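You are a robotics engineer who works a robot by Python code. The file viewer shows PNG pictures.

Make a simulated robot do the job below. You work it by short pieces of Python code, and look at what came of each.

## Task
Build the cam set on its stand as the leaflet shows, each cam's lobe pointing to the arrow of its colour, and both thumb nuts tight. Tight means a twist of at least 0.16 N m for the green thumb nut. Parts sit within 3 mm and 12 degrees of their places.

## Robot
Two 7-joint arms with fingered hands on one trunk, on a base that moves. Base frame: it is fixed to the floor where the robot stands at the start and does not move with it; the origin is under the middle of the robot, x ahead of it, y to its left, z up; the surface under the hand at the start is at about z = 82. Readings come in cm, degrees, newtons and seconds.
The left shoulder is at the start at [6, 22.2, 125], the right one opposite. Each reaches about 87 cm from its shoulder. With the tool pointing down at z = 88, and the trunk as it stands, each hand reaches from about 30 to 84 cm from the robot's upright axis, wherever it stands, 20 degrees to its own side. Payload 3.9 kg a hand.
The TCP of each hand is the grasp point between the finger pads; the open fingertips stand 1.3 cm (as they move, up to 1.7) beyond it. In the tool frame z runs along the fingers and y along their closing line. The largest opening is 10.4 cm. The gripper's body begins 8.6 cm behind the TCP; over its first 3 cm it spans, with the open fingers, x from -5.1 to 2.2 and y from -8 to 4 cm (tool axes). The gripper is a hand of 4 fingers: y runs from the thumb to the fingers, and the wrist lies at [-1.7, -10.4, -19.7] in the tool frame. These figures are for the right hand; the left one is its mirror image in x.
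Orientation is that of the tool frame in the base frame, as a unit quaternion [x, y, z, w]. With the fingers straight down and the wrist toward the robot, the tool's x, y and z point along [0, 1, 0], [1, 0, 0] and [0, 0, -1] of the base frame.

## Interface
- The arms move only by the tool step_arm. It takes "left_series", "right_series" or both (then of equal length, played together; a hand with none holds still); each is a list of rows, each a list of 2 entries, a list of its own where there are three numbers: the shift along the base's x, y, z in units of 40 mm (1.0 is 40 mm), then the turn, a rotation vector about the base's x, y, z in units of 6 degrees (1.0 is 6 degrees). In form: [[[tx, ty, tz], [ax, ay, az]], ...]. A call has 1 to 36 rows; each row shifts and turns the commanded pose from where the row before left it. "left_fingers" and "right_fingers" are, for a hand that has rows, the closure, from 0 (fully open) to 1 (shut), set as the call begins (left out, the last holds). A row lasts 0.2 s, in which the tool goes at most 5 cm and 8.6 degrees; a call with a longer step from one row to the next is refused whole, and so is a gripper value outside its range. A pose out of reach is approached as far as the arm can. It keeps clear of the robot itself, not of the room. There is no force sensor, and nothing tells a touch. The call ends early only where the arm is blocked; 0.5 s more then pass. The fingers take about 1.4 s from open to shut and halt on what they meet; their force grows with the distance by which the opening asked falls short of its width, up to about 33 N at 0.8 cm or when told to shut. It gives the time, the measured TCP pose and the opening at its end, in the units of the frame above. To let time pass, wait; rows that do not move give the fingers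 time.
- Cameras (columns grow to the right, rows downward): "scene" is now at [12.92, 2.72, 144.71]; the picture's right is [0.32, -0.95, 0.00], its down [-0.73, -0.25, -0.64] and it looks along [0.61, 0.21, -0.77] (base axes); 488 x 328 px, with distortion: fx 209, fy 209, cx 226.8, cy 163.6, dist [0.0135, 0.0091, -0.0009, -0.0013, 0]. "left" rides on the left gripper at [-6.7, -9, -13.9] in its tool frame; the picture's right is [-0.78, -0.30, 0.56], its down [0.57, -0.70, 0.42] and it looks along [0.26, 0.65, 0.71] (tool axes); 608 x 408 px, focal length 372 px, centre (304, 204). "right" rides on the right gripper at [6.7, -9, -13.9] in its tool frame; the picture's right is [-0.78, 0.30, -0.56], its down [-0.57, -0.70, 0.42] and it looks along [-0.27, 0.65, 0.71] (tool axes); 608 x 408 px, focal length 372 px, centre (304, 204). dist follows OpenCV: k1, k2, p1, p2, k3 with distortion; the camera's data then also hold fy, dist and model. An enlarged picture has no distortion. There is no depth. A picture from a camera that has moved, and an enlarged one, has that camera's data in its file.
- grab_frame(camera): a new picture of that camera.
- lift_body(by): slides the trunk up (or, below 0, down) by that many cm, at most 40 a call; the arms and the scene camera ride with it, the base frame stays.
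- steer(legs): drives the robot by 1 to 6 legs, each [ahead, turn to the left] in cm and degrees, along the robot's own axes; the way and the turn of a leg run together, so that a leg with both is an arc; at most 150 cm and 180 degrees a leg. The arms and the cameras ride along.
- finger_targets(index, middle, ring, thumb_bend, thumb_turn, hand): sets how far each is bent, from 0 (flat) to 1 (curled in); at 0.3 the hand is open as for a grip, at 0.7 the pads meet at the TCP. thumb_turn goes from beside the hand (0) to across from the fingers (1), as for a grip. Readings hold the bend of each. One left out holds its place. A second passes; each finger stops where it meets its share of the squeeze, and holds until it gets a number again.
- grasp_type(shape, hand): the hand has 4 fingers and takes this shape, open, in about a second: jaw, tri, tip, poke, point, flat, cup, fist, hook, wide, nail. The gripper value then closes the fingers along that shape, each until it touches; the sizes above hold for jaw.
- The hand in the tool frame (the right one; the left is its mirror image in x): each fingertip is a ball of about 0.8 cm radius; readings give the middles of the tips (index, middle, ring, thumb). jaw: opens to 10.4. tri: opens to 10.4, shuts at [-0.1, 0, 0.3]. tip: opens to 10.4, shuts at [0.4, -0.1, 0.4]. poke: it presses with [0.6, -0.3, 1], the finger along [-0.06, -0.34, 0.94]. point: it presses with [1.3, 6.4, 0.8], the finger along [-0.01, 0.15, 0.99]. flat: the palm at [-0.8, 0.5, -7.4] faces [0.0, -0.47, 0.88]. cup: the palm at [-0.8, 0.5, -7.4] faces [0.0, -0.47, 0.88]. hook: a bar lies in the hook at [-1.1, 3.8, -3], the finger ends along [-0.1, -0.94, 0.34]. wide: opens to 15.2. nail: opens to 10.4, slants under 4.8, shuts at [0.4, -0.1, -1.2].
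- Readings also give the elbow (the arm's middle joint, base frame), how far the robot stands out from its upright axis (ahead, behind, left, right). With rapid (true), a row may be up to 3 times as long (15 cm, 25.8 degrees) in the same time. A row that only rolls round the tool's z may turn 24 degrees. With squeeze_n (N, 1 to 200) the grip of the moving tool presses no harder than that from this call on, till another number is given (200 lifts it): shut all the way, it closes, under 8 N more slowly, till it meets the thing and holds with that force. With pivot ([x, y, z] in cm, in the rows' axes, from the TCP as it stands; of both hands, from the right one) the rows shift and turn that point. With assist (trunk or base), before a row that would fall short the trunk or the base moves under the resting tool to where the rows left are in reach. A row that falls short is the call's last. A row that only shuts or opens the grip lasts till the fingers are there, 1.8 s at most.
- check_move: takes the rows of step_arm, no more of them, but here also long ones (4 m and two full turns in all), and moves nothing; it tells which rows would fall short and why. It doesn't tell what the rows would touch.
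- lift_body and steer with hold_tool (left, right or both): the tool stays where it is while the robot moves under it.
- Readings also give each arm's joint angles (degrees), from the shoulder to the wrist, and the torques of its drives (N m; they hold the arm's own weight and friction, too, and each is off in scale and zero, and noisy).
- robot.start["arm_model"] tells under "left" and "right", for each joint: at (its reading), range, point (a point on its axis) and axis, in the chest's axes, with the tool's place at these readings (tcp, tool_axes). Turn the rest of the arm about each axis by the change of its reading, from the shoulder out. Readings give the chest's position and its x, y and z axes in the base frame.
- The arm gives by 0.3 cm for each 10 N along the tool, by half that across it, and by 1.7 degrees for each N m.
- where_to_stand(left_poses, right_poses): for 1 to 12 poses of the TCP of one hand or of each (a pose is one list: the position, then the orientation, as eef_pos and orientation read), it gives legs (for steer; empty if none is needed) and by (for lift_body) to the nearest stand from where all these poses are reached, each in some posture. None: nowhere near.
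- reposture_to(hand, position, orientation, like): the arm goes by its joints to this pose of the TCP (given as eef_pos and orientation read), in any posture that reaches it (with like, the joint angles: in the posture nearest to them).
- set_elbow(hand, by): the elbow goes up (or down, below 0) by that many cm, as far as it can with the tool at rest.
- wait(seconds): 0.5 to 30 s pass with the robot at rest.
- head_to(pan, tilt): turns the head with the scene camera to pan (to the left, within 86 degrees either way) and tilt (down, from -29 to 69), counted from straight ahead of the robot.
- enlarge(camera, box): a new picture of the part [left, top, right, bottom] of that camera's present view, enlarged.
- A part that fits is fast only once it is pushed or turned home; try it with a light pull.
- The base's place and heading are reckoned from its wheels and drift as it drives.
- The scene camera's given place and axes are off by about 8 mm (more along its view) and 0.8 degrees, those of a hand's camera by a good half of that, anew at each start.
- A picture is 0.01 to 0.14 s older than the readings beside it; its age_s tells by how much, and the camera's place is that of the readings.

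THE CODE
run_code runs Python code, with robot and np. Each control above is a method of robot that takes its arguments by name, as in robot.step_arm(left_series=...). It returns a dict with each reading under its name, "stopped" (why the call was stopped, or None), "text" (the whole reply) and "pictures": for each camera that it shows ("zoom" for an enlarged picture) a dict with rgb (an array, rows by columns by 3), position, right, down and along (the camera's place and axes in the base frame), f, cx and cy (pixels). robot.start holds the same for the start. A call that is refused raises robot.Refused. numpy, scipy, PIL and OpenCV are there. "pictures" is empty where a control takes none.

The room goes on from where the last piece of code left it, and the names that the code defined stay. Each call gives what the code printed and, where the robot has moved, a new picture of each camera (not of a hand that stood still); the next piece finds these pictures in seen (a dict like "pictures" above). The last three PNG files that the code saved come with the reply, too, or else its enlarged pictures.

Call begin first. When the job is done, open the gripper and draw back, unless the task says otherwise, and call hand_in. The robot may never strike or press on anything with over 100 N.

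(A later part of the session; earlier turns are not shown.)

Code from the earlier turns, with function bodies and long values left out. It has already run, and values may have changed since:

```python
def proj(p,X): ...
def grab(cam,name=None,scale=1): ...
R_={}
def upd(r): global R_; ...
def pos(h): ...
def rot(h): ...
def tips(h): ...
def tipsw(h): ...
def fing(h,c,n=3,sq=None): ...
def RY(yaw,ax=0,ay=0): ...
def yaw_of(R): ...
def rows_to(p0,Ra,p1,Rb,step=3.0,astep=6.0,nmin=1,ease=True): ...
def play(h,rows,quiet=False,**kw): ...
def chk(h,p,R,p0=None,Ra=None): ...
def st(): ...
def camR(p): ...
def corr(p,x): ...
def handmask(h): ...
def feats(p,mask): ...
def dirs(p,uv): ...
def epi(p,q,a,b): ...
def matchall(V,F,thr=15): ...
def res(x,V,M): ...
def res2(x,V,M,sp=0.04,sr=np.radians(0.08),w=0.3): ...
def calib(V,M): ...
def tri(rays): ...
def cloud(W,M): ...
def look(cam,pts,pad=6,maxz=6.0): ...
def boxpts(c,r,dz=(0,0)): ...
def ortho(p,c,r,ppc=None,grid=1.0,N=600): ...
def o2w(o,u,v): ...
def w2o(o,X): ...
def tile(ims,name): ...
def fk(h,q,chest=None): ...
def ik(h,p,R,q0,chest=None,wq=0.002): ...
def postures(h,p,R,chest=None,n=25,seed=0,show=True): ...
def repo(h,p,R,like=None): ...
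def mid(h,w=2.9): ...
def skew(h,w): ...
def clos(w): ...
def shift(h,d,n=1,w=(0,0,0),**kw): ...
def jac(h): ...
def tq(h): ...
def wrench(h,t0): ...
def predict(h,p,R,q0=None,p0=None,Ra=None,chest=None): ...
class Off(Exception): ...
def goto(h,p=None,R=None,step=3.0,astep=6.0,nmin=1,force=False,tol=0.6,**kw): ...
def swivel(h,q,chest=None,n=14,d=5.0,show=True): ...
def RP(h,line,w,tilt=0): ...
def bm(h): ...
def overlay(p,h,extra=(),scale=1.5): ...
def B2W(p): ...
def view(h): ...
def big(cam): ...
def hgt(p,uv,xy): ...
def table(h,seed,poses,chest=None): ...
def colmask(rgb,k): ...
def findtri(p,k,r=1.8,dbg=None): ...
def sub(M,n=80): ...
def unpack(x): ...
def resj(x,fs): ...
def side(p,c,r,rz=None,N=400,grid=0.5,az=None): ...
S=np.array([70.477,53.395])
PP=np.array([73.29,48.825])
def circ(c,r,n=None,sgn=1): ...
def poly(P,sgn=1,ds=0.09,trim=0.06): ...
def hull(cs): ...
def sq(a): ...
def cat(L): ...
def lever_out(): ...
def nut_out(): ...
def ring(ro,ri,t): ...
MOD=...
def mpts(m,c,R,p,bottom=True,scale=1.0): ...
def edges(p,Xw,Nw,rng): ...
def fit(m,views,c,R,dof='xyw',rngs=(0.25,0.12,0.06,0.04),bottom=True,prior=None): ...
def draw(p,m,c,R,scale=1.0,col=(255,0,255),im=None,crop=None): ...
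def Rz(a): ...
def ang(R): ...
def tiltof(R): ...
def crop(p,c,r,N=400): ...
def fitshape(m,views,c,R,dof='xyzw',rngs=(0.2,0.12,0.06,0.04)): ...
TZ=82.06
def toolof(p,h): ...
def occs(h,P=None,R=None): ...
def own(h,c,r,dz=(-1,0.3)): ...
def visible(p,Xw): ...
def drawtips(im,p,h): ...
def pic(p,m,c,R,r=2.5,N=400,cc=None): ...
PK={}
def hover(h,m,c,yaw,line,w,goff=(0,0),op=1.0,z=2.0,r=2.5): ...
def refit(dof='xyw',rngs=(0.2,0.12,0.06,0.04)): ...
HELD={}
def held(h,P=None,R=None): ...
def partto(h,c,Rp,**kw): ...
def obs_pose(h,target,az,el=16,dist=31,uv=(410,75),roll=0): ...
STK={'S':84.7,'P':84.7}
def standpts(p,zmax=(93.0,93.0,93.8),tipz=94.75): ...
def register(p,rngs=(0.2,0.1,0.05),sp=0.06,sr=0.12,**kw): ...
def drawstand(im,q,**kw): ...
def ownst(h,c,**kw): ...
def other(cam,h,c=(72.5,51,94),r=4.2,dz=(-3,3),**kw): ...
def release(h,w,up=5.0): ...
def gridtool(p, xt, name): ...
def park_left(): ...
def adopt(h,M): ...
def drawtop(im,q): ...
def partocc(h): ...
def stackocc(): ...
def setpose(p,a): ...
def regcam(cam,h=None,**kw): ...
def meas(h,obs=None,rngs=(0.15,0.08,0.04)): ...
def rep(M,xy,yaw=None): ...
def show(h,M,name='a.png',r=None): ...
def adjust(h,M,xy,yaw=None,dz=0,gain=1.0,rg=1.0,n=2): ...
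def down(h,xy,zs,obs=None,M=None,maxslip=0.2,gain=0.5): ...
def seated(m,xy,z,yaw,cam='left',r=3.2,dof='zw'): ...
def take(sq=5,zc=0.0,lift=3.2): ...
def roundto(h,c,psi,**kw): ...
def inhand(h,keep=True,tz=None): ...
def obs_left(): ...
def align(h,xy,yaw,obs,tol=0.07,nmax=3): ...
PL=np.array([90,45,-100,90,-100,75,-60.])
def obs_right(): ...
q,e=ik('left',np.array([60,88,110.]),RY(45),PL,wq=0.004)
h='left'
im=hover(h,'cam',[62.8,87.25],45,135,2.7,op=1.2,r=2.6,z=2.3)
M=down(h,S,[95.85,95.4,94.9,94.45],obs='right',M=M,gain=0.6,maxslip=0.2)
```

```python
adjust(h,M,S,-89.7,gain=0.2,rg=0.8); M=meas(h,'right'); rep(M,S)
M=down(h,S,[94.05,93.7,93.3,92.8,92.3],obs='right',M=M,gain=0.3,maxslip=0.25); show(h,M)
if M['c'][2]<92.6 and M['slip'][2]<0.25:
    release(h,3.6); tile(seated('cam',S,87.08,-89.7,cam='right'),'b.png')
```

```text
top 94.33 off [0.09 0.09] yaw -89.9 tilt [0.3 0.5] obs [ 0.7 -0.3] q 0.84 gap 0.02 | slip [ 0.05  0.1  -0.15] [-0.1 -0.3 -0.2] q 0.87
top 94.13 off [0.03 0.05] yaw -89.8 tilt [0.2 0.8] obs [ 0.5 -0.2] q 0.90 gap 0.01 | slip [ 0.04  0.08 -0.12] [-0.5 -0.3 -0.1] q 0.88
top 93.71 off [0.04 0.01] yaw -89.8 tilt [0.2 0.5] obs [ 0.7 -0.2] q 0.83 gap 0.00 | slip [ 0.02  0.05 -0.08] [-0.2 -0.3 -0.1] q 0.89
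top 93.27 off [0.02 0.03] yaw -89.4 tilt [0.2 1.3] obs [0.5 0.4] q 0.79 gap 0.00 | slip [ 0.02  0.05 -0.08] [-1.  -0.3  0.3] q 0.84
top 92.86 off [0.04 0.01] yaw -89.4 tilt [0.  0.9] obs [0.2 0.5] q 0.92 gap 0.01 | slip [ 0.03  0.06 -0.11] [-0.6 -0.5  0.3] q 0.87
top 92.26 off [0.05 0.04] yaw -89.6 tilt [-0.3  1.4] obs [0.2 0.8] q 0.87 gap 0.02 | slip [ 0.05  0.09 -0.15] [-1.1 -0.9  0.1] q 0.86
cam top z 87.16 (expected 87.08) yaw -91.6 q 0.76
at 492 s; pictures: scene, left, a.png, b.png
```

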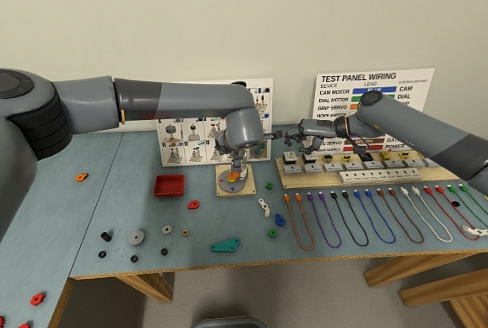

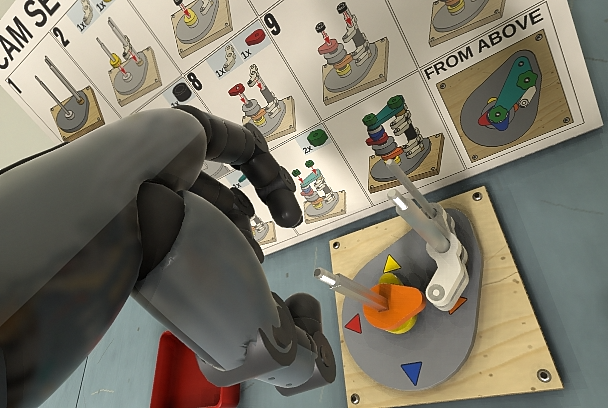

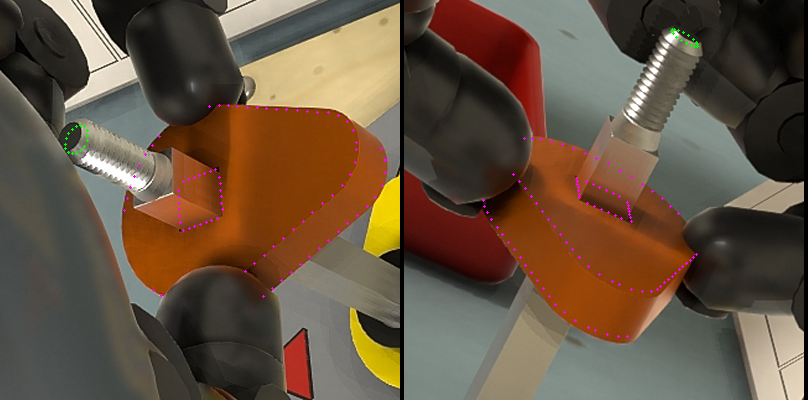

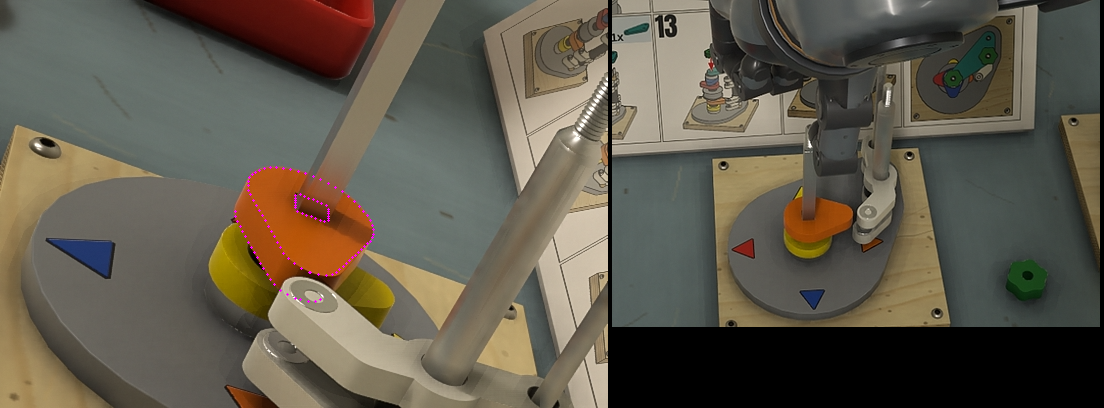

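```python
STK['S']=87.1; STK['extra']+=[(np.array([70.5,51.5,86.7]),0.9)]
goto(h,[62,66,101],RY(25)); goto(h,[55,88,97],RY(55))
im=hover(h,'long',[52.6,91.7],0,45,1.5,op=1.4,r=2.2,z=4.6); st()
c_,_,m_=fitshape('long',[PK['p']],PK['c'],PK['Rp'],'xy')
ps=look('scene',boxpts(PK['c'],4,(-3,3)))
tile([im,draw(ps,'long',PK['c'],PK['Rp'])],'a.png')
```

```text
part [52.53 91.69 85.26] yaw 0.0 q 0.93 n 122 err [0.17 0.18] open 2.93
left [52.27 91.79 86.31] yaw 60.0 z [ 0.  0. -1.] w 2.93 nail q [72.2, 86.1, -105.1, 124.7, -138.4, 75.2, -48.4] elbow [33.91, 105.76, 129.6]
right [74.29 32.72 95.02] yaw 63.5 z [ 0.103  0.382 -0.918] w 2.81 nail q [40.8, 67.2, -44.3, 81.2, 133.6, -52.1, -68.4] elbow [35.79, 11.37, 118.43]
t 499.7 base [12.26, 57.99, 0.3] chest [12.53, 57.53, 124.95]
c [52.527 91.691 85.26 ] yaw 0.0 t 3.193 dOut 0.002 dHole 0.003 bottom 82.067 q 0.95
at 500 s; pictures: scene, left, a.png
```

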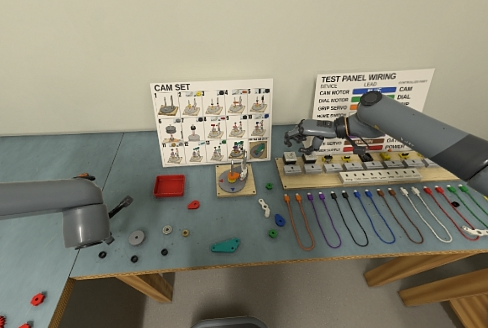

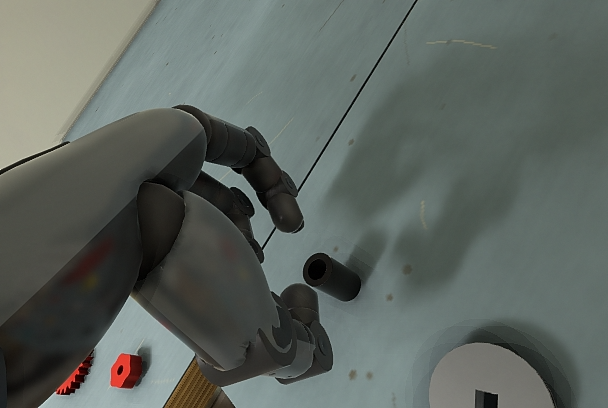

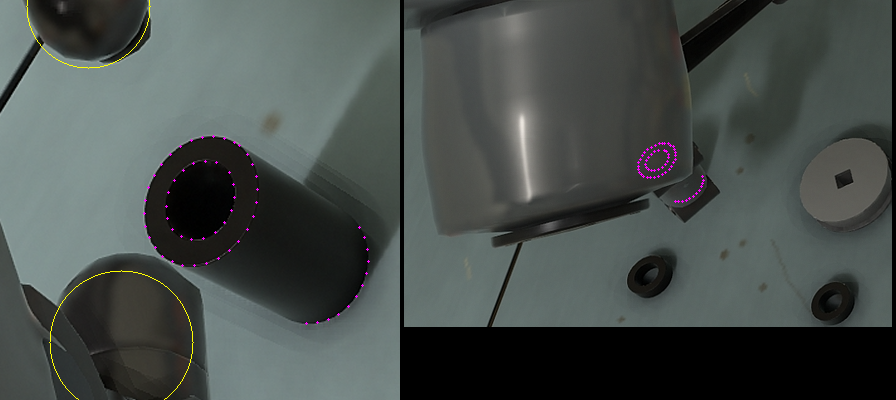

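```python
tile(take(sq=4,zc=1.8),'b.png')
if R_['left_grip_width']>1.0:
    goto(h,pos(h)+[1,-1,13.5],step=2.5)
    roundto(h,[63,66,102.5],30); roundto(h,[*PP,94.95+3.2+1.5],30,step=2.5); roundto(h,[*PP,94.95+3.2+0.45],30,step=.5); st()
    M=meas(h,'right'); rep(M,PP); show(h,M,r=3.5)
```

```text
err [ 0.12 -0.01] z 84.01 84.02
err [ 0.04 -0.03] z 83.41 83.35 w 2.93
shut: w 1.26 part [52.53 91.56 85.26] yaw 0.0 q 0.83 err [-0.11 -0.11]
in hand: w 1.26 t [-0.42 -0.22 -1.91] moved [-0.    0.1  -0.11] depth 0.13 turned [-1.1  1.4 -0. ] q 0.95
left [73.25 49.12 96.75] yaw 30.3 z [ 0.032  0.003 -0.999] w 1.21 nail q [92.4, 15.7, -87.8, 63.7, -120.4, 82.5, -77.9] elbow [50.32, 75.52, 126.92]
right [74.28 32.7  95.02] yaw 63.6 z [ 0.103  0.386 -0.917] w 2.81 nail q [40.9, 67.4, -44.2, 81.4, 133.6, -52.1, -68.2] elbow [35.81, 11.62, 118.17]
t 513.4 base [12.26, 57.99, 0.3] chest [12.63, 57.63, 124.76]
top 98.68 off [-0.25 -0.16] yaw -30.0 tilt [-1.8  0.4] obs [-1.6  0.8] q 0.99 gap 0.01 | slip [-0.08 -0.17  0.14] [-0.3 -1.7 -0. ] q 0.94
at 513 s; pictures: scene, left, b.png, a.png
```

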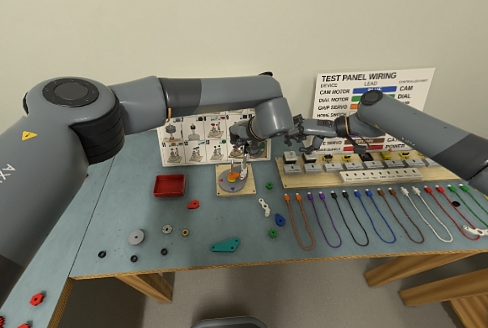

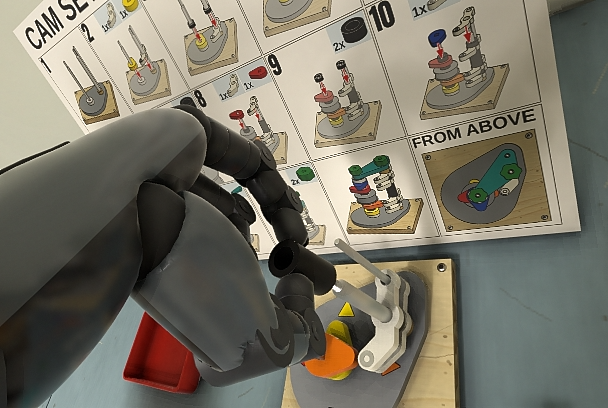

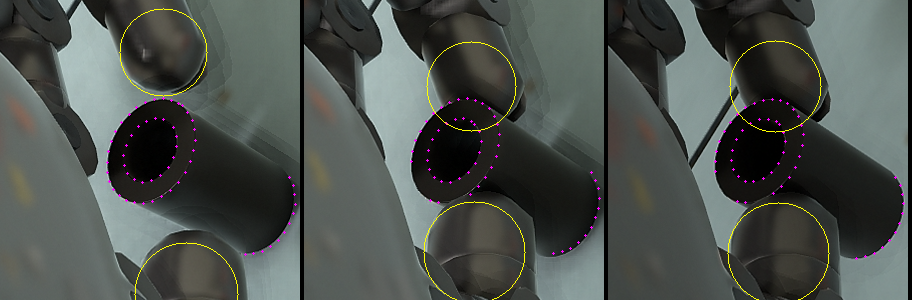

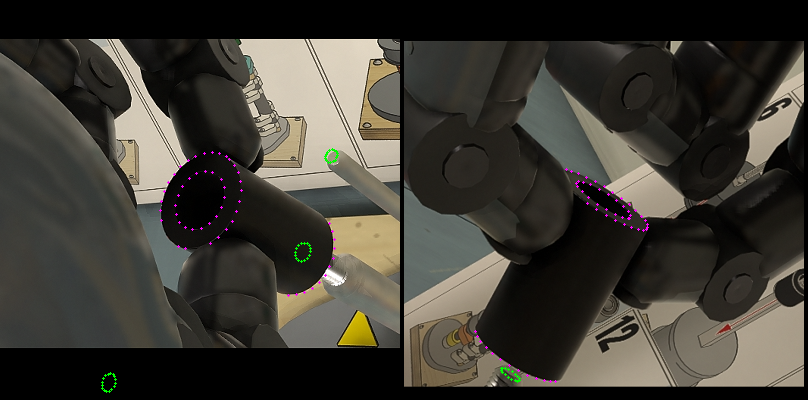

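```python
M,ok=align(h,PP,None,'right',tol=0.08); print(ok)
if ok:
    M=down(h,PP,[97.7,97.0,96.5,96.0],obs='right',M=M,gain=0.4,maxslip=0.3); show(h,M,r=3.5)
    if M['c'][2]<96.25 and M['slip'][2]<0.3:
        release(h,2.4,up=4); tile(seated('long',PP,90.3,0,cam='right',r=4),'b.png')
```

```text
top 98.68 off [-0.25 -0.16] yaw -29.9 tilt [-1.8  0.5] obs [-1.6  0.8] q 0.99 gap 0.01 | slip [-0.07 -0.16  0.14] [-0.3 -1.7  0. ] q 0.95
top 98.58 off [ 0.01 -0.  ] yaw -29.9 tilt [-0.2 -0.1] obs [-0.1  0.2] q 0.98 gap 0.00 | slip [ 0.02  0.04 -0.05] [ 0.1 -0.  -0. ] q 0.92
True
top 97.76 off [ 0.04 -0.06] yaw -29.9 tilt [-0.3 -0.2] obs [-0.   0.2] q 0.97 gap 0.00 | slip [-0.01 -0.01  0.02] [-0. -0. -0.] q 0.91
top 96.96 off [0.06 0.03] yaw -29.9 tilt [-0.2 -0. ] obs [-0.2  0.3] q 0.96 gap 0.01 | slip [-0.01  0.   -0.  ] [-0.1  0.   0. ] q 0.94
top 96.58 off [ 0.04 -0.04] yaw -29.8 tilt [0.2 0.1] obs [0.2 0.6] q 0.98 gap 0.02 | slip [-0.03 -0.04  0.06] [-0.3  0.4  0. ] q 0.94
top 95.94 off [0.04 0.  ] yaw -29.8 tilt [0.1 0.4] obs [-0.   0.9] q 0.98 gap 0.01 | slip [ 0.01  0.02 -0.02] [-0.6  0.3  0. ] q 0.93
long top z 90.35 (expected 90.30) yaw 0.0 q 0.61
at 521 s; pictures: scene, left, a.png, b.png
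```

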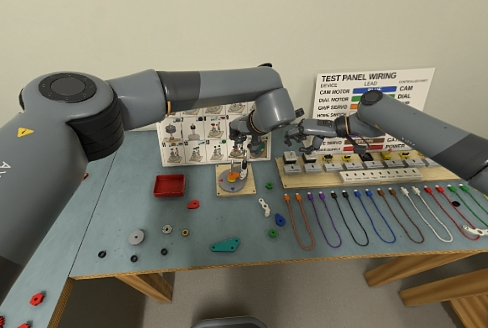

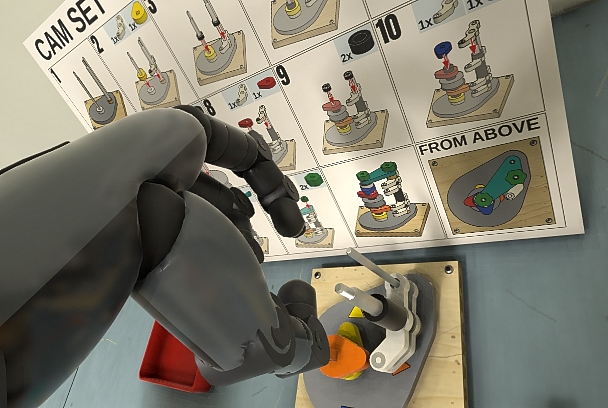

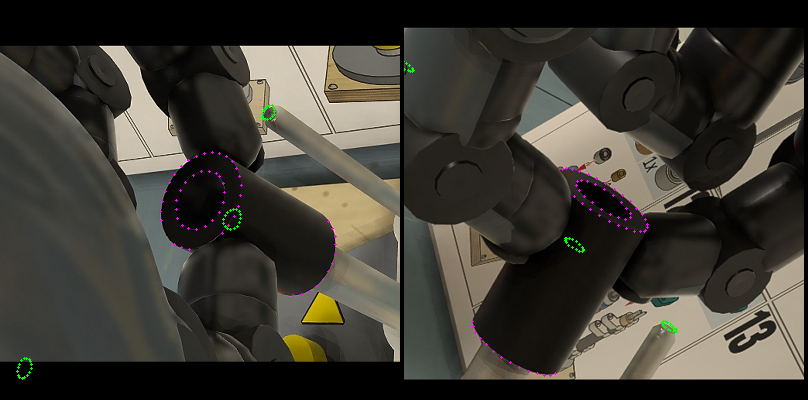

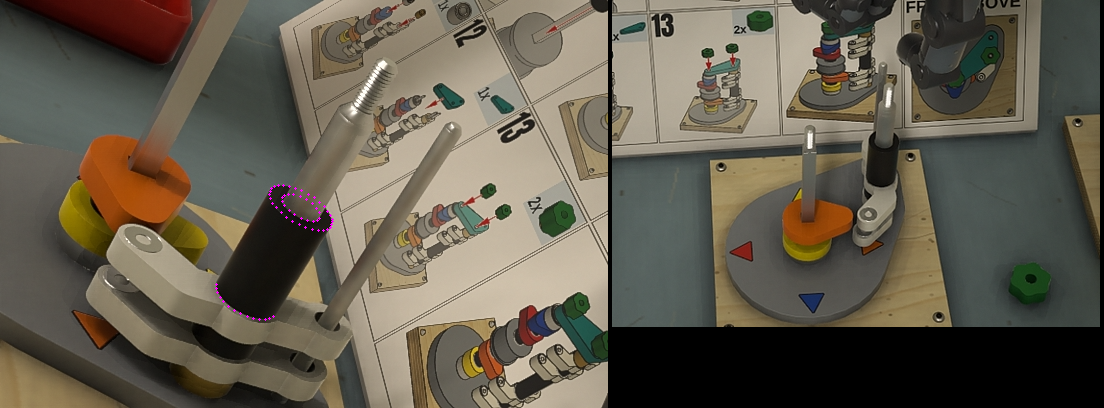

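```python
STK['P']=90.3
def spacer_left(c,line,xy,zseat,psi=15,m='sp',zend=92.6,via=True):
    h='left'
    if via: goto(h,[62,66,101],RY(25))
    goto(h,[c[0]+3,c[1]-2,95],RY(line+15))
    im=hover(h,m,c,0,line,1.5,op=1.3,r=1.8,z=2.2)
    if np.linalg.norm(PK['e'][:2])>0.6 or np.linalg.norm(PK['c'][:2]-c)>0.5: tile([im],'a.png'); print('check'); return None
    tile([im]+take(sq=4),'b.png')
    if R_['left_grip_width']<1.0: print('grip?'); return None
    goto(h,pos(h)+[3,-2,12.5],step=2.5)
    roundto(h,[63,66,100],psi); roundto(h,[*xy,94.95+0.78+1.5],psi,step=2.5); roundto(h,[*xy,94.95+0.78+0.45],psi,step=.5)
    M,ok=align(h,xy,None,'right',tol=0.1); show(h,M)
    if not ok: return M
    M=down(h,xy,[95.2,94.45,93.9,93.3,zend],M=M,gain=0.4,maxslip=0.15)
    tile([pic(M['V'][0],m,M['c'],M['R'],2.0),crop(look('right',boxpts([*xy,93.5],2.5)),np.r_[xy,93.5],2.5,400)],'a.png')
    if M['c'][2]<zend+0.3 and M['slip'][2]<0.15:
        release(h,2.5); tile(seated(m,xy,zseat,0,cam='right'),'c.png')
    return M
M=spacer_left([48.15,91.9],45,S,87.9)
```

```text
part [48.03 91.92 82.82] yaw 0.0 q 0.94 n 122 err [0.13 0.02] open 2.77
err [0.04 0.04] z 82.32 82.28
err [-0.02  0.06] z 81.61 81.64 w 2.78
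shut: w 1.22 part [47.94 91.9  82.82] yaw 0.0 q 0.93 err [-0.11 -0.06]
in hand: w 1.21 t [-0.4  -0.17 -1.16] moved [-0.02  0.1  -0.11] depth -0.12 turned [-1.1  0.7 -0. ] q 0.91
top 96.39 off [-0.08 -0.01] yaw -45.2 tilt [0.4 1.3] obs [-0.5  1.5] q 0.97 gap 0.06 | slip [-0.06 -0.04  0.06] [-1.3  0.6  0. ] q 0.93
top 95.14 off [-0.01 -0.01] yaw -45.2 tilt [1.  1.3]  | slip [ 0.02 -0.    0.01] [ 0.   0.6 -0. ] q 0.96
top 94.44 off [-0.04  0.05] yaw -45.2 tilt [0.5 1.2]  | slip [ 0.02 -0.    0.01] [0.  0.1 0. ] q 0.92
top 93.86 off [0.02 0.03] yaw -45.2 tilt [-0.2  1.2]  | slip [ 0.02 -0.    0.01] [ 0.  -0.7 -0. ] q 0.93
top 93.31 off [ 0.06 -0.01] yaw -45.1 tilt [0.8 0.7]  | slip [ 0.02 -0.    0.01] [0.6 0.3 0. ] q 0.94
top 92.70 off [-0.02  0.01] yaw -45.1 tilt [-0.4 -0.7]  | slip [0.02 0.01 0.02] [ 1.9 -0.9  0. ] q 0.93
sp top z 87.90 (expected 87.90) yaw 0.0 q 0.79
at 549 s; pictures: scene, left, b.png, a.png, c.png
```

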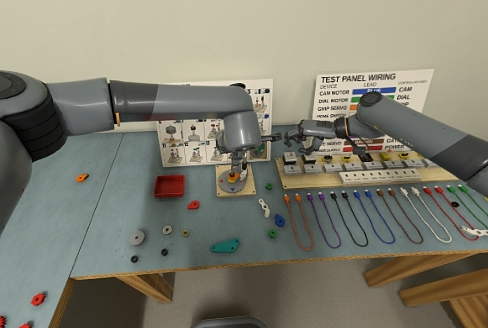

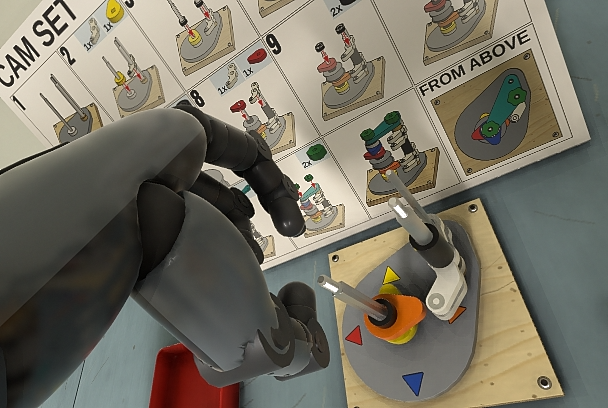

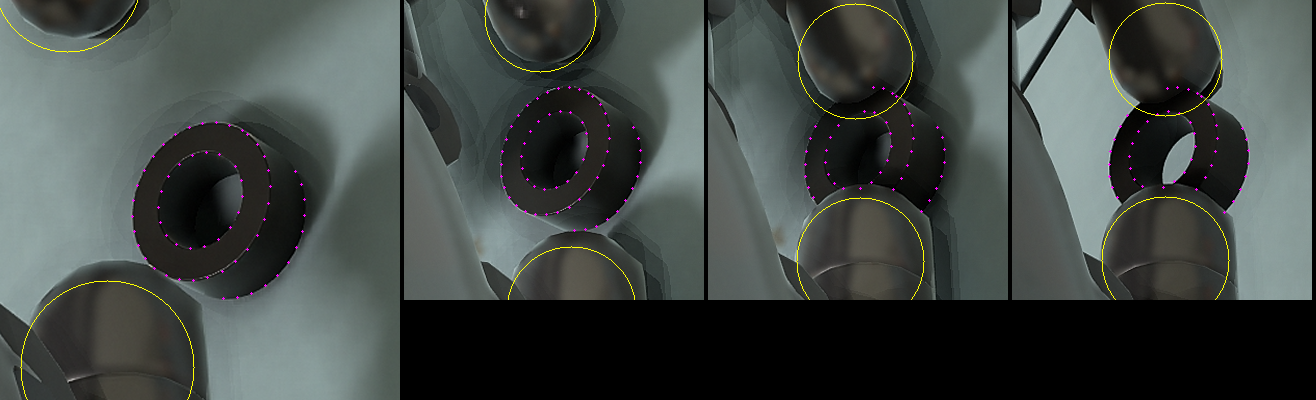

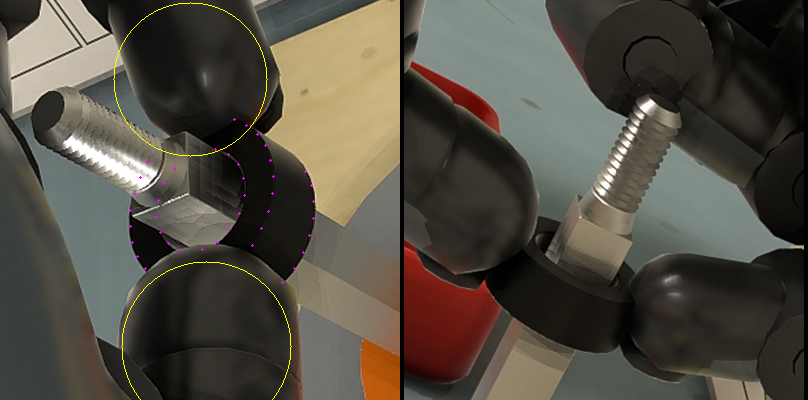

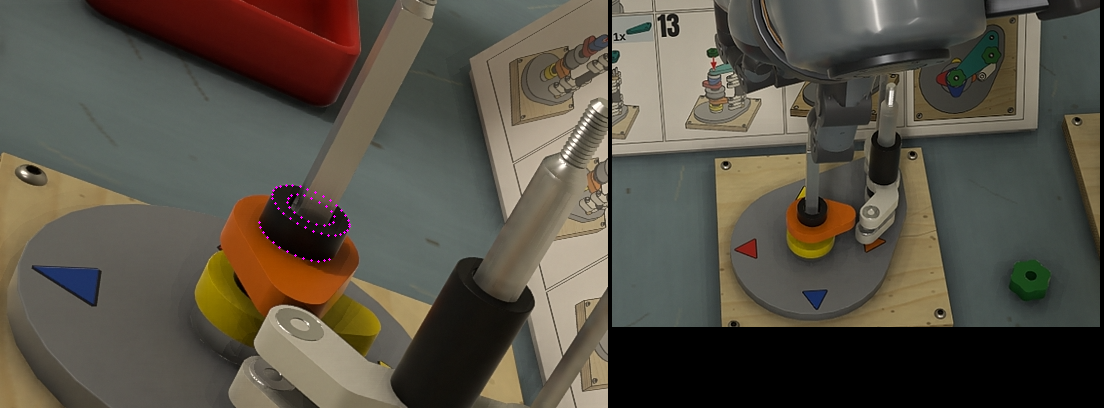

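```python
STK['S']=87.9
MOD['pulley']=dict(out=circ((0,0),2.15),holes=sq(0.752),t=1.6)
goto(h,[62,66,101],RY(25)); goto(h,[55,81,95],RY(52))
ps=look('scene',boxpts([52.1,82.9,TZ+1],2.5)); pr=look('right',boxpts([52.1,82.9,TZ+1],2.5))
im=hover(h,'pulley',[52.1,82.9],17,44.5,4.0,op=1.25,r=2.8,z=3.2); st(); print(tips(h))
c_,R_2,m_=fitshape('pulley',[PK['p']],PK['c'],PK['Rp'],'xyw')
tile([im,crop(pr,np.array([52.1,82.9,TZ+1]),3),ortho(PK['p'],PK['c'],2.6,N=400,grid=.5)],'a.png')
```

```text
part [51.93 83.05 83.66] yaw 28.0 q 0.75 n 213 err [-0.15  0.2 ] open 5.24
left [51.87 83.16 84.86] yaw 53.0 z [-0.005 -0.003 -1.   ] w 5.24 nail q [73.0, 71.0, -104.1, 125.4, -139.1, 82.7, -42.5] elbow [39.75, 102.19, 126.16]
right [74.28 32.71 95.02] yaw 63.5 z [ 0.103  0.384 -0.917] w 2.81 nail q [41.0, 67.5, -44.2, 81.5, 133.6, -52.1, -68.1] elbow [35.99, 11.07, 118.22]
t 556.3 base [12.26, 57.99, 0.3] chest [12.61, 57.68, 124.57]
[[-1.01  3.27 -0.84]
 [ 1.06 -0.4  -4.55]
 [ 3.04 -0.74 -5.41]
 [ 0.04 -3.5  -1.01]]
c [51.921 83.053 83.66 ] yaw 24.4 t 1.591 dOut -0.039 dHole 0.011 bottom 82.069 q 0.88
at 556 s; pictures: scene, left, a.png
```

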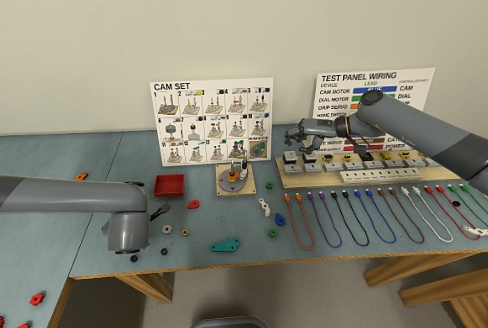

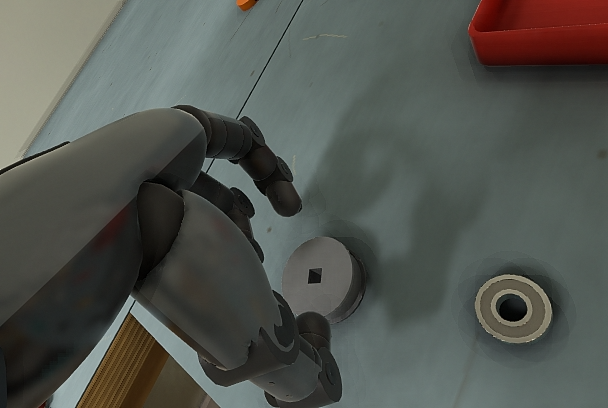

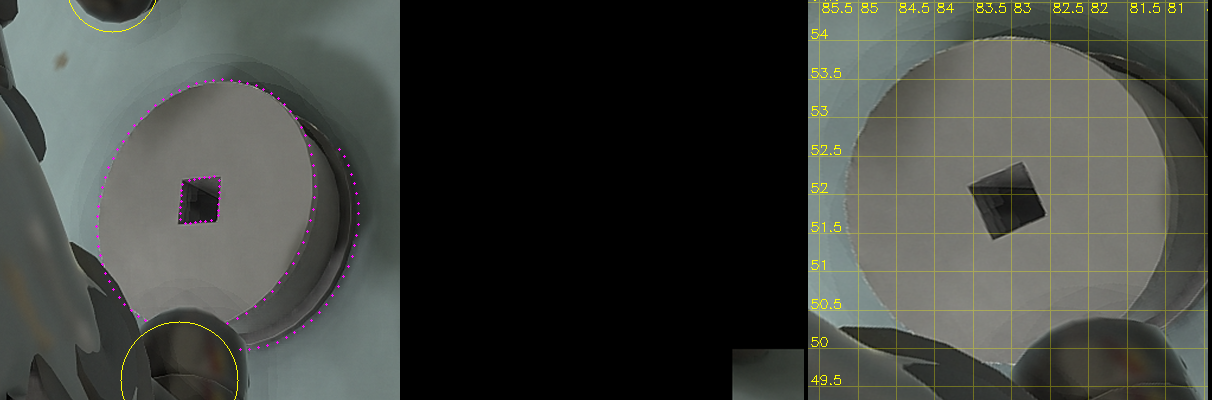

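```python
MOD['pulley']=dict(out=circ((0,0),2.112),holes=sq(0.765),t=1.59); PK['Rp']=R_2; PK['c']=c_
shift(h,[PK['e'][0]*.8,PK['e'][1]*.8,TZ+1.6-pos(h)[2]],3); refit(); print(PK['e'].round(2),ang(PK['Rp']))
shift(h,[PK['e'][0]*.6,PK['e'][1]*.6,TZ+0.25-pos(h)[2]],4); p=refit(); print(PK['e'].round(2),ang(PK['Rp']),pos(h),R_['left_grip_width'])
i1=pic(p,'pulley',PK['c'],PK['Rp'],3.4,400)
fing(h,clos(4.7),3); print(tips(h)[[0,3]],R_['left_grip_width'])
shift(h,[PK['e'][0]*.5,PK['e'][1]*.5,TZ-0.3-pos(h)[2]],3); p=refit(); print(PK['e'].round(2),ang(PK['Rp']),pos(h),R_['left_grip_width'],tipsw(h)[[0,3],2]-TZ)
tile([i1,pic(p,'pulley',PK['c'],PK['Rp'],3.4,400)],'a.png')
```

```text
[ 0.09 -0.    0.01] 24.185155201891135
[ 0.01 -0.16  1.41] 23.49915242302619 [51.83 83.29 82.45] 5.24
[[-0.99  3.01 -1.2 ]
 [-0.01 -3.25 -1.29]] 4.7
[-0.03  0.05  2.08] 23.79443935405528 [51.93 83.22 81.68] 4.71 [0.81112337 0.91821133]
at 561 s; pictures: scene, left, a.png
```

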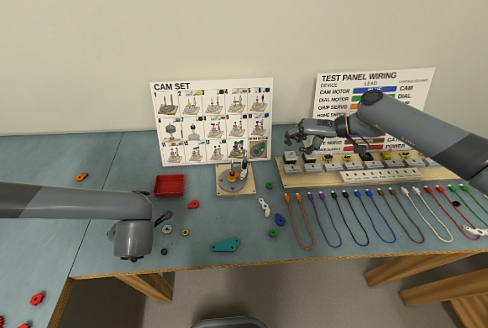

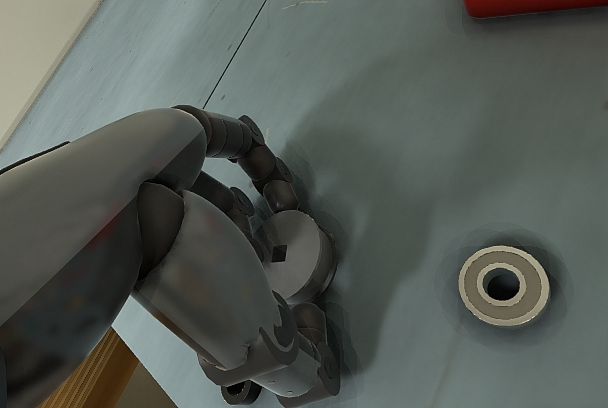

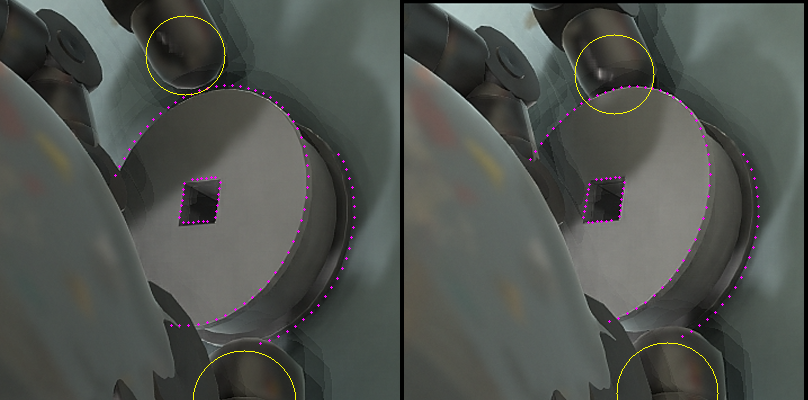

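```python
def shut_lift(sq=5,lift=3.2):
    h=PK['h']; fing(h,1.0,1,sq=sq); fing(h,1.0,5)
    p=refit(rngs=(0.4,0.25,0.12,0.06,0.04)); ims=[pic(p,PK['m'],PK['c'],PK['Rp'],PK['r']*1.1,400)]
    print('shut: w',R_[h+'_grip_width'],'part',PK['c'].round(2),'yaw %.1f q %.2f'%(ang(PK['Rp']),PK['q']),'err',PK['e'][:2].round(2))
    HELD[h]=dict(m=PK['m'],t=p['R'].inv().apply(PK['c']-p['P']),R=p['R'].inv()*PK['Rp'],r=PK['r'])
    shift(h,[0,0,lift],int(np.ceil(lift/0.8))); ims.append(inhand(h)); return ims
tile(shut_lift(5),'b.png')
if R_['left_grip_width']>3:
    goto(h,pos(h)+[2,-2,13],step=2.5)
    partto(h,[63,66,101],Rz(0.3)); partto(h,[*S,94.95+1.6+1.5],Rz(0.3),step=2.5); partto(h,[*S,94.95+1.6+0.5],Rz(0.3),step=.5); st()
    M=meas(h,'right'); rep(M,S); show(h,M)
```

```text
shut: w 3.63 part [51.81 83.01 83.66] yaw 20.0 q 0.81 err [-0.06  0.07]
in hand: w 3.61 t [-0.37 -0.05 -2.06] moved [ 0.01  0.11 -0.1 ] depth 0.16 turned [-0.9 -0.1  3.1] q 0.98
left [70.12 53.79 95.25] yaw 30.3 z [ 0.001  0.013 -1.   ] w 3.61 nail q [90.1, 25.0, -89.0, 77.7, -121.1, 83.9, -74.0] elbow [50.67, 80.39, 126.92]
right [74.29 32.7  95.01] yaw 63.5 z [ 0.105  0.384 -0.917] w 2.81 nail q [41.0, 67.5, -44.2, 81.5, 133.6, -52.1, -68.1] elbow [35.87, 11.65, 118.27]
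t 570.7 base [12.26, 57.99, 0.3] chest [12.59, 57.58, 124.72]
top 97.24 off [-0.29  0.04] yaw 0.5 tilt [-1.3  0.3] obs [-0.9 -0. ] q 0.89 gap 0.02 | slip [-0.1  -0.1   0.06] [-0.1 -1.2  0.3] q 0.93
at 571 s; pictures: scene, left, b.png, a.png
```

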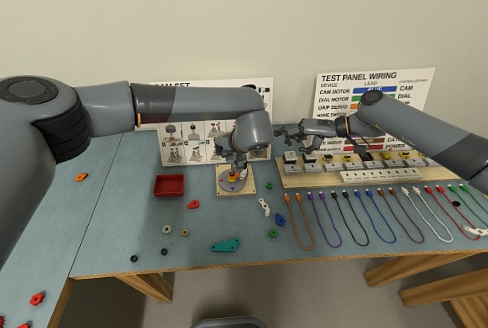

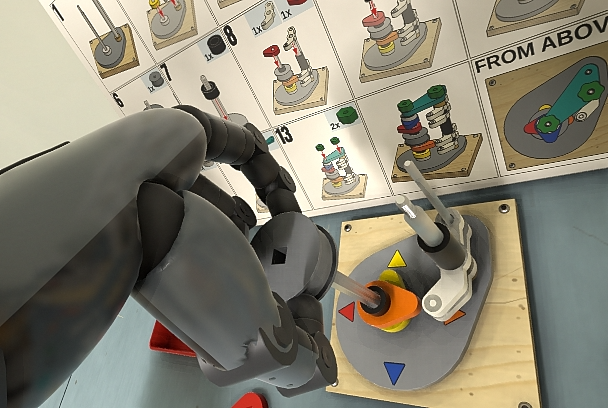

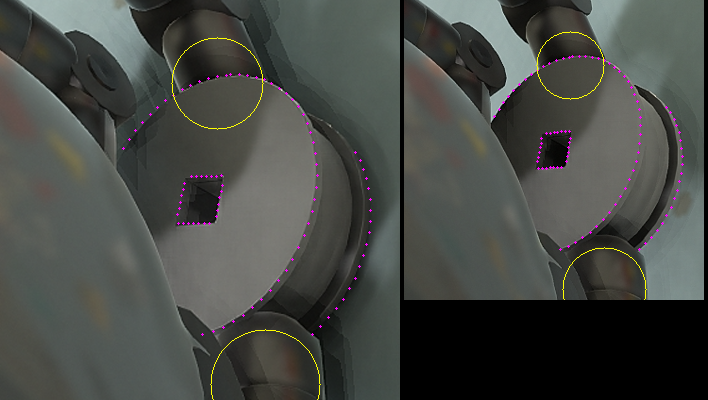

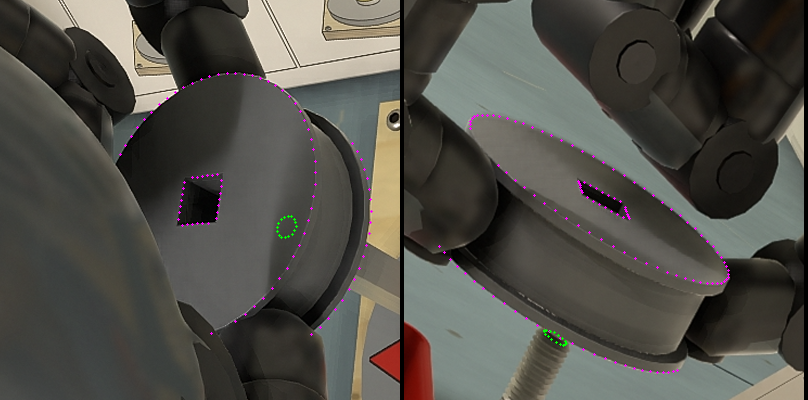

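```python
M,ok=align(h,S,0.3,'right',tol=0.06); print(ok)
if ok:
    M=down(h,S,[96.7,96.3,95.8,95.25,94.9,94.55,94.1,93.5,92.9],obs='right',M=M,gain=0.4,maxslip=0.25); show(h,M)
    if M['c'][2]<93.2 and M['slip'][2]<0.25:
        fing(h,clos(4.8),4); HELD.pop(h); shift(h,[0,0,5.5],6); tile(seated('pulley',S,89.5,0,cam='right'),'b.png')
```

```text
top 97.24 off [-0.29  0.03] yaw 0.6 tilt [-1.3  0.2] obs [-0.9 -0. ] q 0.89 gap 0.02 | slip [-0.11 -0.11  0.07] [-0.1 -1.2  0.4] q 0.93
top 97.24 off [-0.09 -0.14] yaw 0.2 tilt [-0.3  0.2] obs [-0.1 -0.1] q 0.96 gap 0.02 | slip [-0.03 -0.1   0.12] [ 0.  0. -0.] q 0.92
top 97.28 off [-0.02  0.06] yaw 0.2 tilt [-0.1 -0.2] obs [ 0.4 -0.6] q 0.89 gap 0.03 | slip [ 0.03  0.11 -0.13] [-0.1 -0.2  0. ] q 0.91
True
top 96.64 off [-0.02 -0.01] yaw 0.1 tilt [-0.1 -0.3] obs [ 0.4 -0.7] q 0.87 gap 0.03 | slip [-0.01 -0.01  0.01] [ 0.   0.1 -0. ] q 0.92
top 96.39 off [-0.03  0.02] yaw 0.2 tilt [ 0.  -0.4] obs [ 0.3 -0.6] q 0.94 gap 0.02 | slip [-0.01 -0.03  0.02] [0.1 0.1 0. ] q 0.92
top 95.80 off [-0.09 -0.08] yaw 0.4 tilt [0.1 0. ] obs [ 0.1 -0.3] q 0.93 gap 0.01 | slip [-0.04 -0.13  0.14] [-0.2  0.1  0.3] q 0.93
top 95.15 off [0.06 0.1 ] yaw -0.3 tilt [0.3 0.7] obs [0.6 0.4] q 0.87 gap 0.03 | slip [ 0.02  0.07 -0.05] [-1.   0.4 -0.4] q 0.94
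top 94.88 off [-0.01 -0.  ] yaw 0.9 tilt [0.8 0.7] obs [0.5 0.5] q 0.90 gap 0.04 | slip [0.   0.01 0.02] [-1.   0.9  0.9] q 0.93
top 94.66 off [ 0.01 -0.01] yaw 2.6 tilt [0.3 2.5] obs [0.1 2.3] q 0.90 gap 0.03 | slip [-0.   -0.04  0.07] [-2.8  0.5  2.6] q 0.86
top 94.06 off [ 0.02 -0.05] yaw 1.4 tilt [0.5 1.6] obs [0.5 1.6] q 0.90 gap 0.02 | slip [ 0.   -0.05  0.06] [-2.   0.7  1.4] q 0.82
top 93.50 off [0.03 0.02] yaw 0.8 tilt [0.7 0.2] obs [1.  0.3] q 0.84 gap 0.02 | slip [ 0.05 -0.01 -0.04] [-0.5  0.9  0.7] q 0.89
top 92.93 off [ 0.   -0.01] yaw 0.3 tilt [0.3 0.3] obs [1.2 0.2] q 0.79 gap 0.01 | slip [ 0.04 -0.04 -0.01] [-0.6  0.5  0.2] q 0.90
pulley top z 89.46 (expected 89.50) yaw 0.5 q 0.77
at 583 s; pictures: scene, left, a.png, b.png
```

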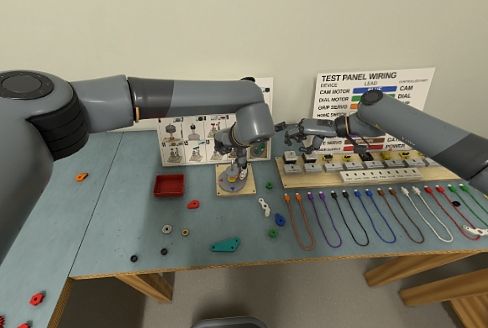

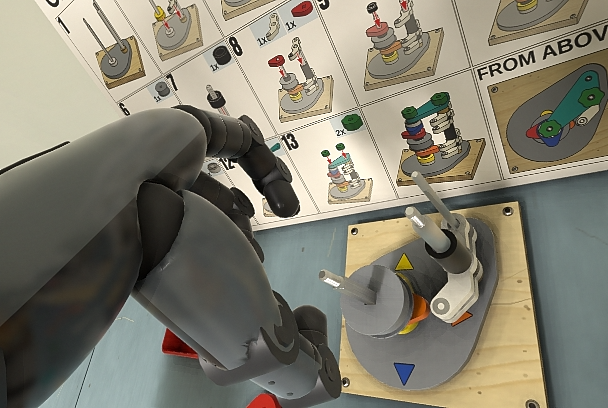

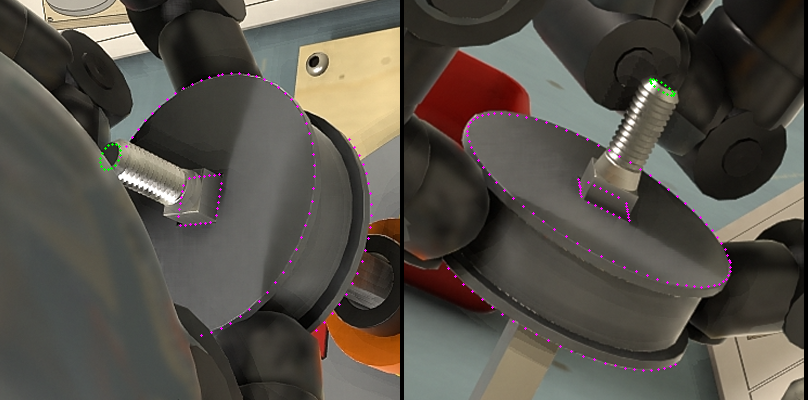

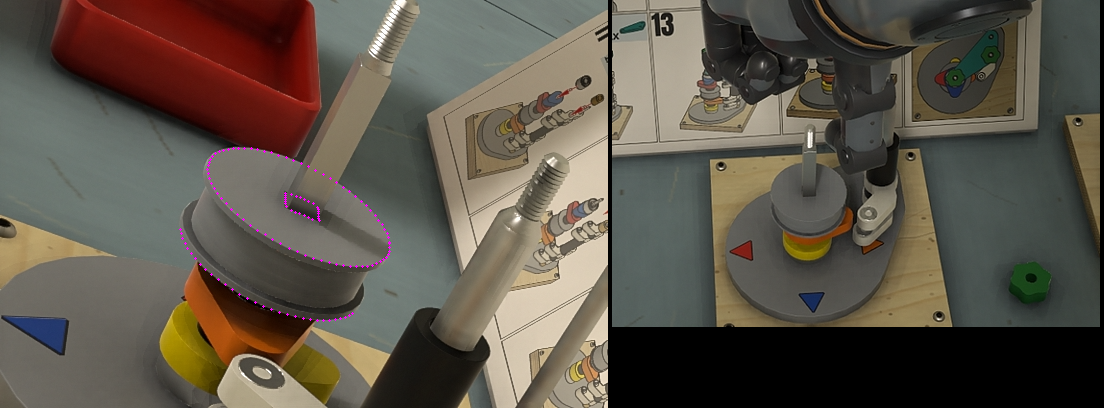

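```python
STK['S']=89.5; STK['extra']+=[(np.array([70.48+1.3*np.cos(a),53.4+1.3*np.sin(a),88.7]),1.05) for a in np.arange(8)*np.pi/4]
M=spacer_left([46.35,82.75],55,S,90.3)
```

```text
part [46.28 82.67 82.82] yaw 0.0 q 0.90 n 112 err [-0.03  0.09] open 2.79
err [-0.   -0.04] z 82.03 82.21
err [-0.    0.09] z 81.71 81.65 w 2.79
shut: w 1.2 part [46.14 82.52 82.82] yaw 0.0 q 0.92 err [-0.12 -0.12]
in hand: w 1.2 t [-0.39 -0.22 -1.15] moved [-0.03  0.09 -0.11] depth -0.08 turned [ 0.1 -0.3 -0. ] q 0.99
top 96.40 off [-0.13  0.05] yaw -54.8 tilt [0.8 2.6] obs [0.2 2.8] q 0.98 gap 0.05 | slip [-0.13 -0.11  0.27] [-2.6  1.   0. ] q 0.93
top 96.50 off [-0.04  0.08] yaw -54.5 tilt [-0.2  0.6] obs [-0.8  0.9] q 0.97 gap 0.03 | slip [ 0.06  0.05 -0.17] [ 0.2 -0.3  0. ] q 0.88
top 95.15 off [ 0.06 -0.03] yaw -54.5 tilt [0.1 0.5]  | slip [ 0.01 -0.    0.01] [ 0.1  0.2 -0. ] q 0.90
top 94.29 off [-0.    0.03] yaw -54.4 tilt [0.7 0.6]  | slip [ 0.01 -0.    0.01] [0.  0.6 0. ] q 0.94
top 93.87 off [ 0.01 -0.09] yaw -54.4 tilt [ 0.3 -0.6]  | slip [0.01 0.   0.01] [1.3 0.3 0. ] q 0.91
top 93.45 off [ 0.01 -0.02] yaw -54.5 tilt [-0.4 -0.3]  | slip [0. 0. 0.] [ 0.9 -0.3  0. ] q 0.92
top 92.50 off [ 0.01 -0.08] yaw -54.3 tilt [ 1.3 -0.4]  | slip [0. 0. 0.] [1.  1.4 0. ] q 0.81
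sp top z 90.28 (expected 90.30) yaw 0.0 q 0.63
at 613 s; pictures: scene, left, b.png, a.png, c.png
```

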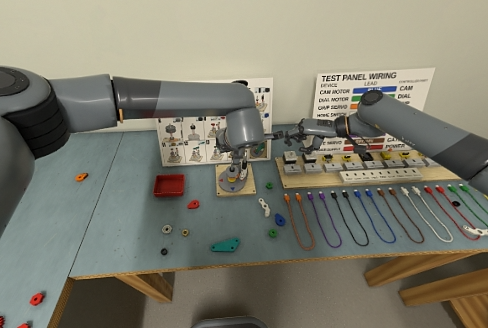

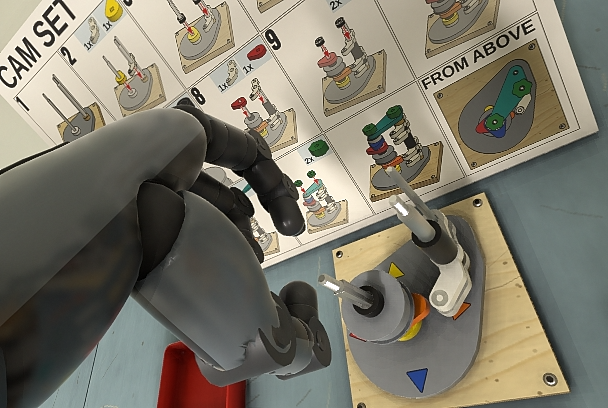

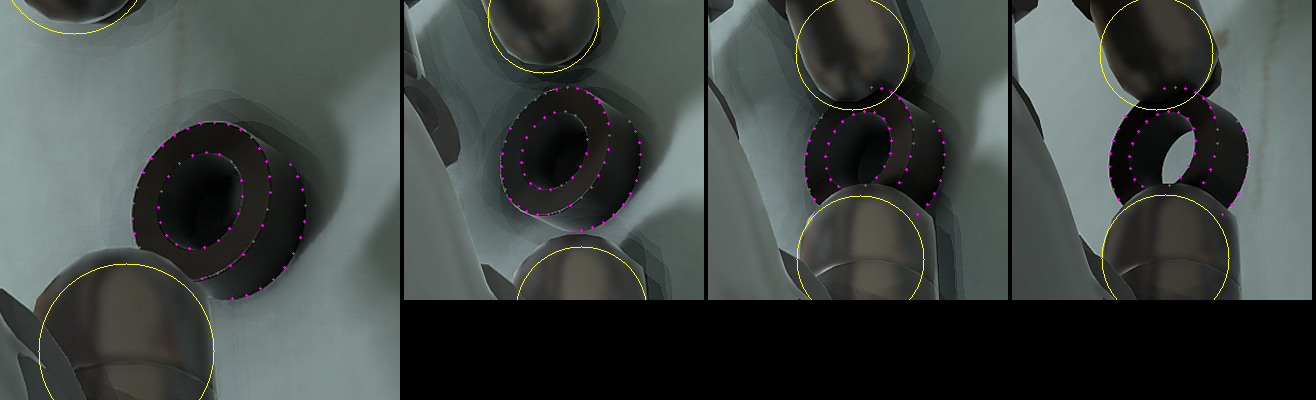

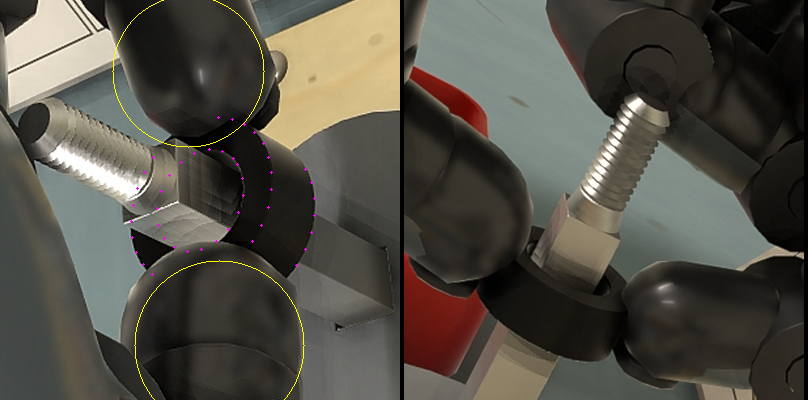

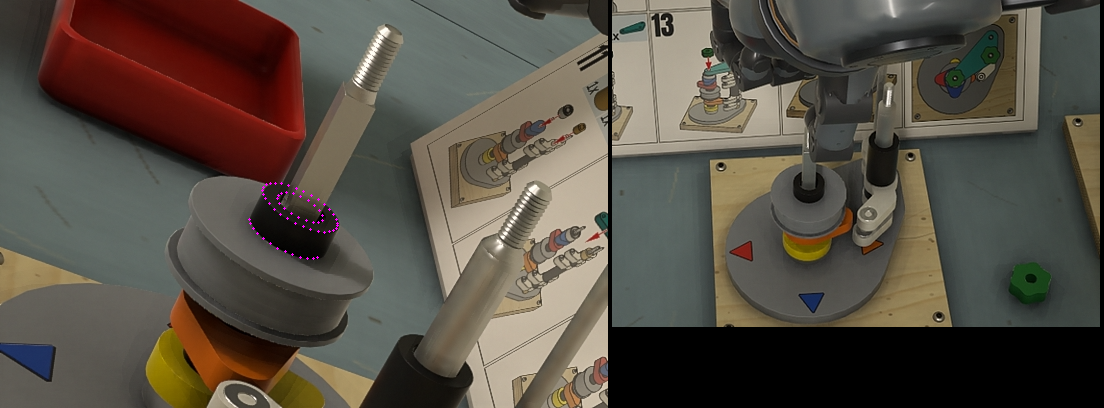

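```python
STK['S']=90.3
goto(h,[62,66,101],RY(27))
im=hover(h,'cam',[62.4,66.3],110.5,17,2.7,op=1.1,r=2.6,z=3.0); st()
tile([im,look('right',boxpts([64,68,TZ+2],4,(-2,3)))],'a.png')
```

```text
part [62.39 66.39 82.82] yaw 109.6 q 0.99 n 184 err [-0.14  0.03] open 3.76
left [62.46 66.73 84.6 ] yaw 28.0 z [ 0.007 -0.004 -1.   ] w 3.76 nail q [78.6, 44.1, -98.8, 103.4, -136.6, 76.4, -61.2] elbow [47.84, 91.33, 123.8]
right [74.23 32.79 95.04] yaw 63.4 z [ 0.101  0.385 -0.918] w 2.81 nail q [40.9, 67.4, -44.2, 81.5, 133.6, -52.1, -68.1] elbow [35.75, 11.43, 118.25]
t 618.4 base [12.26, 57.99, 0.3] chest [12.47, 57.64, 124.63]
at 618 s; pictures: scene, left, a.png
```

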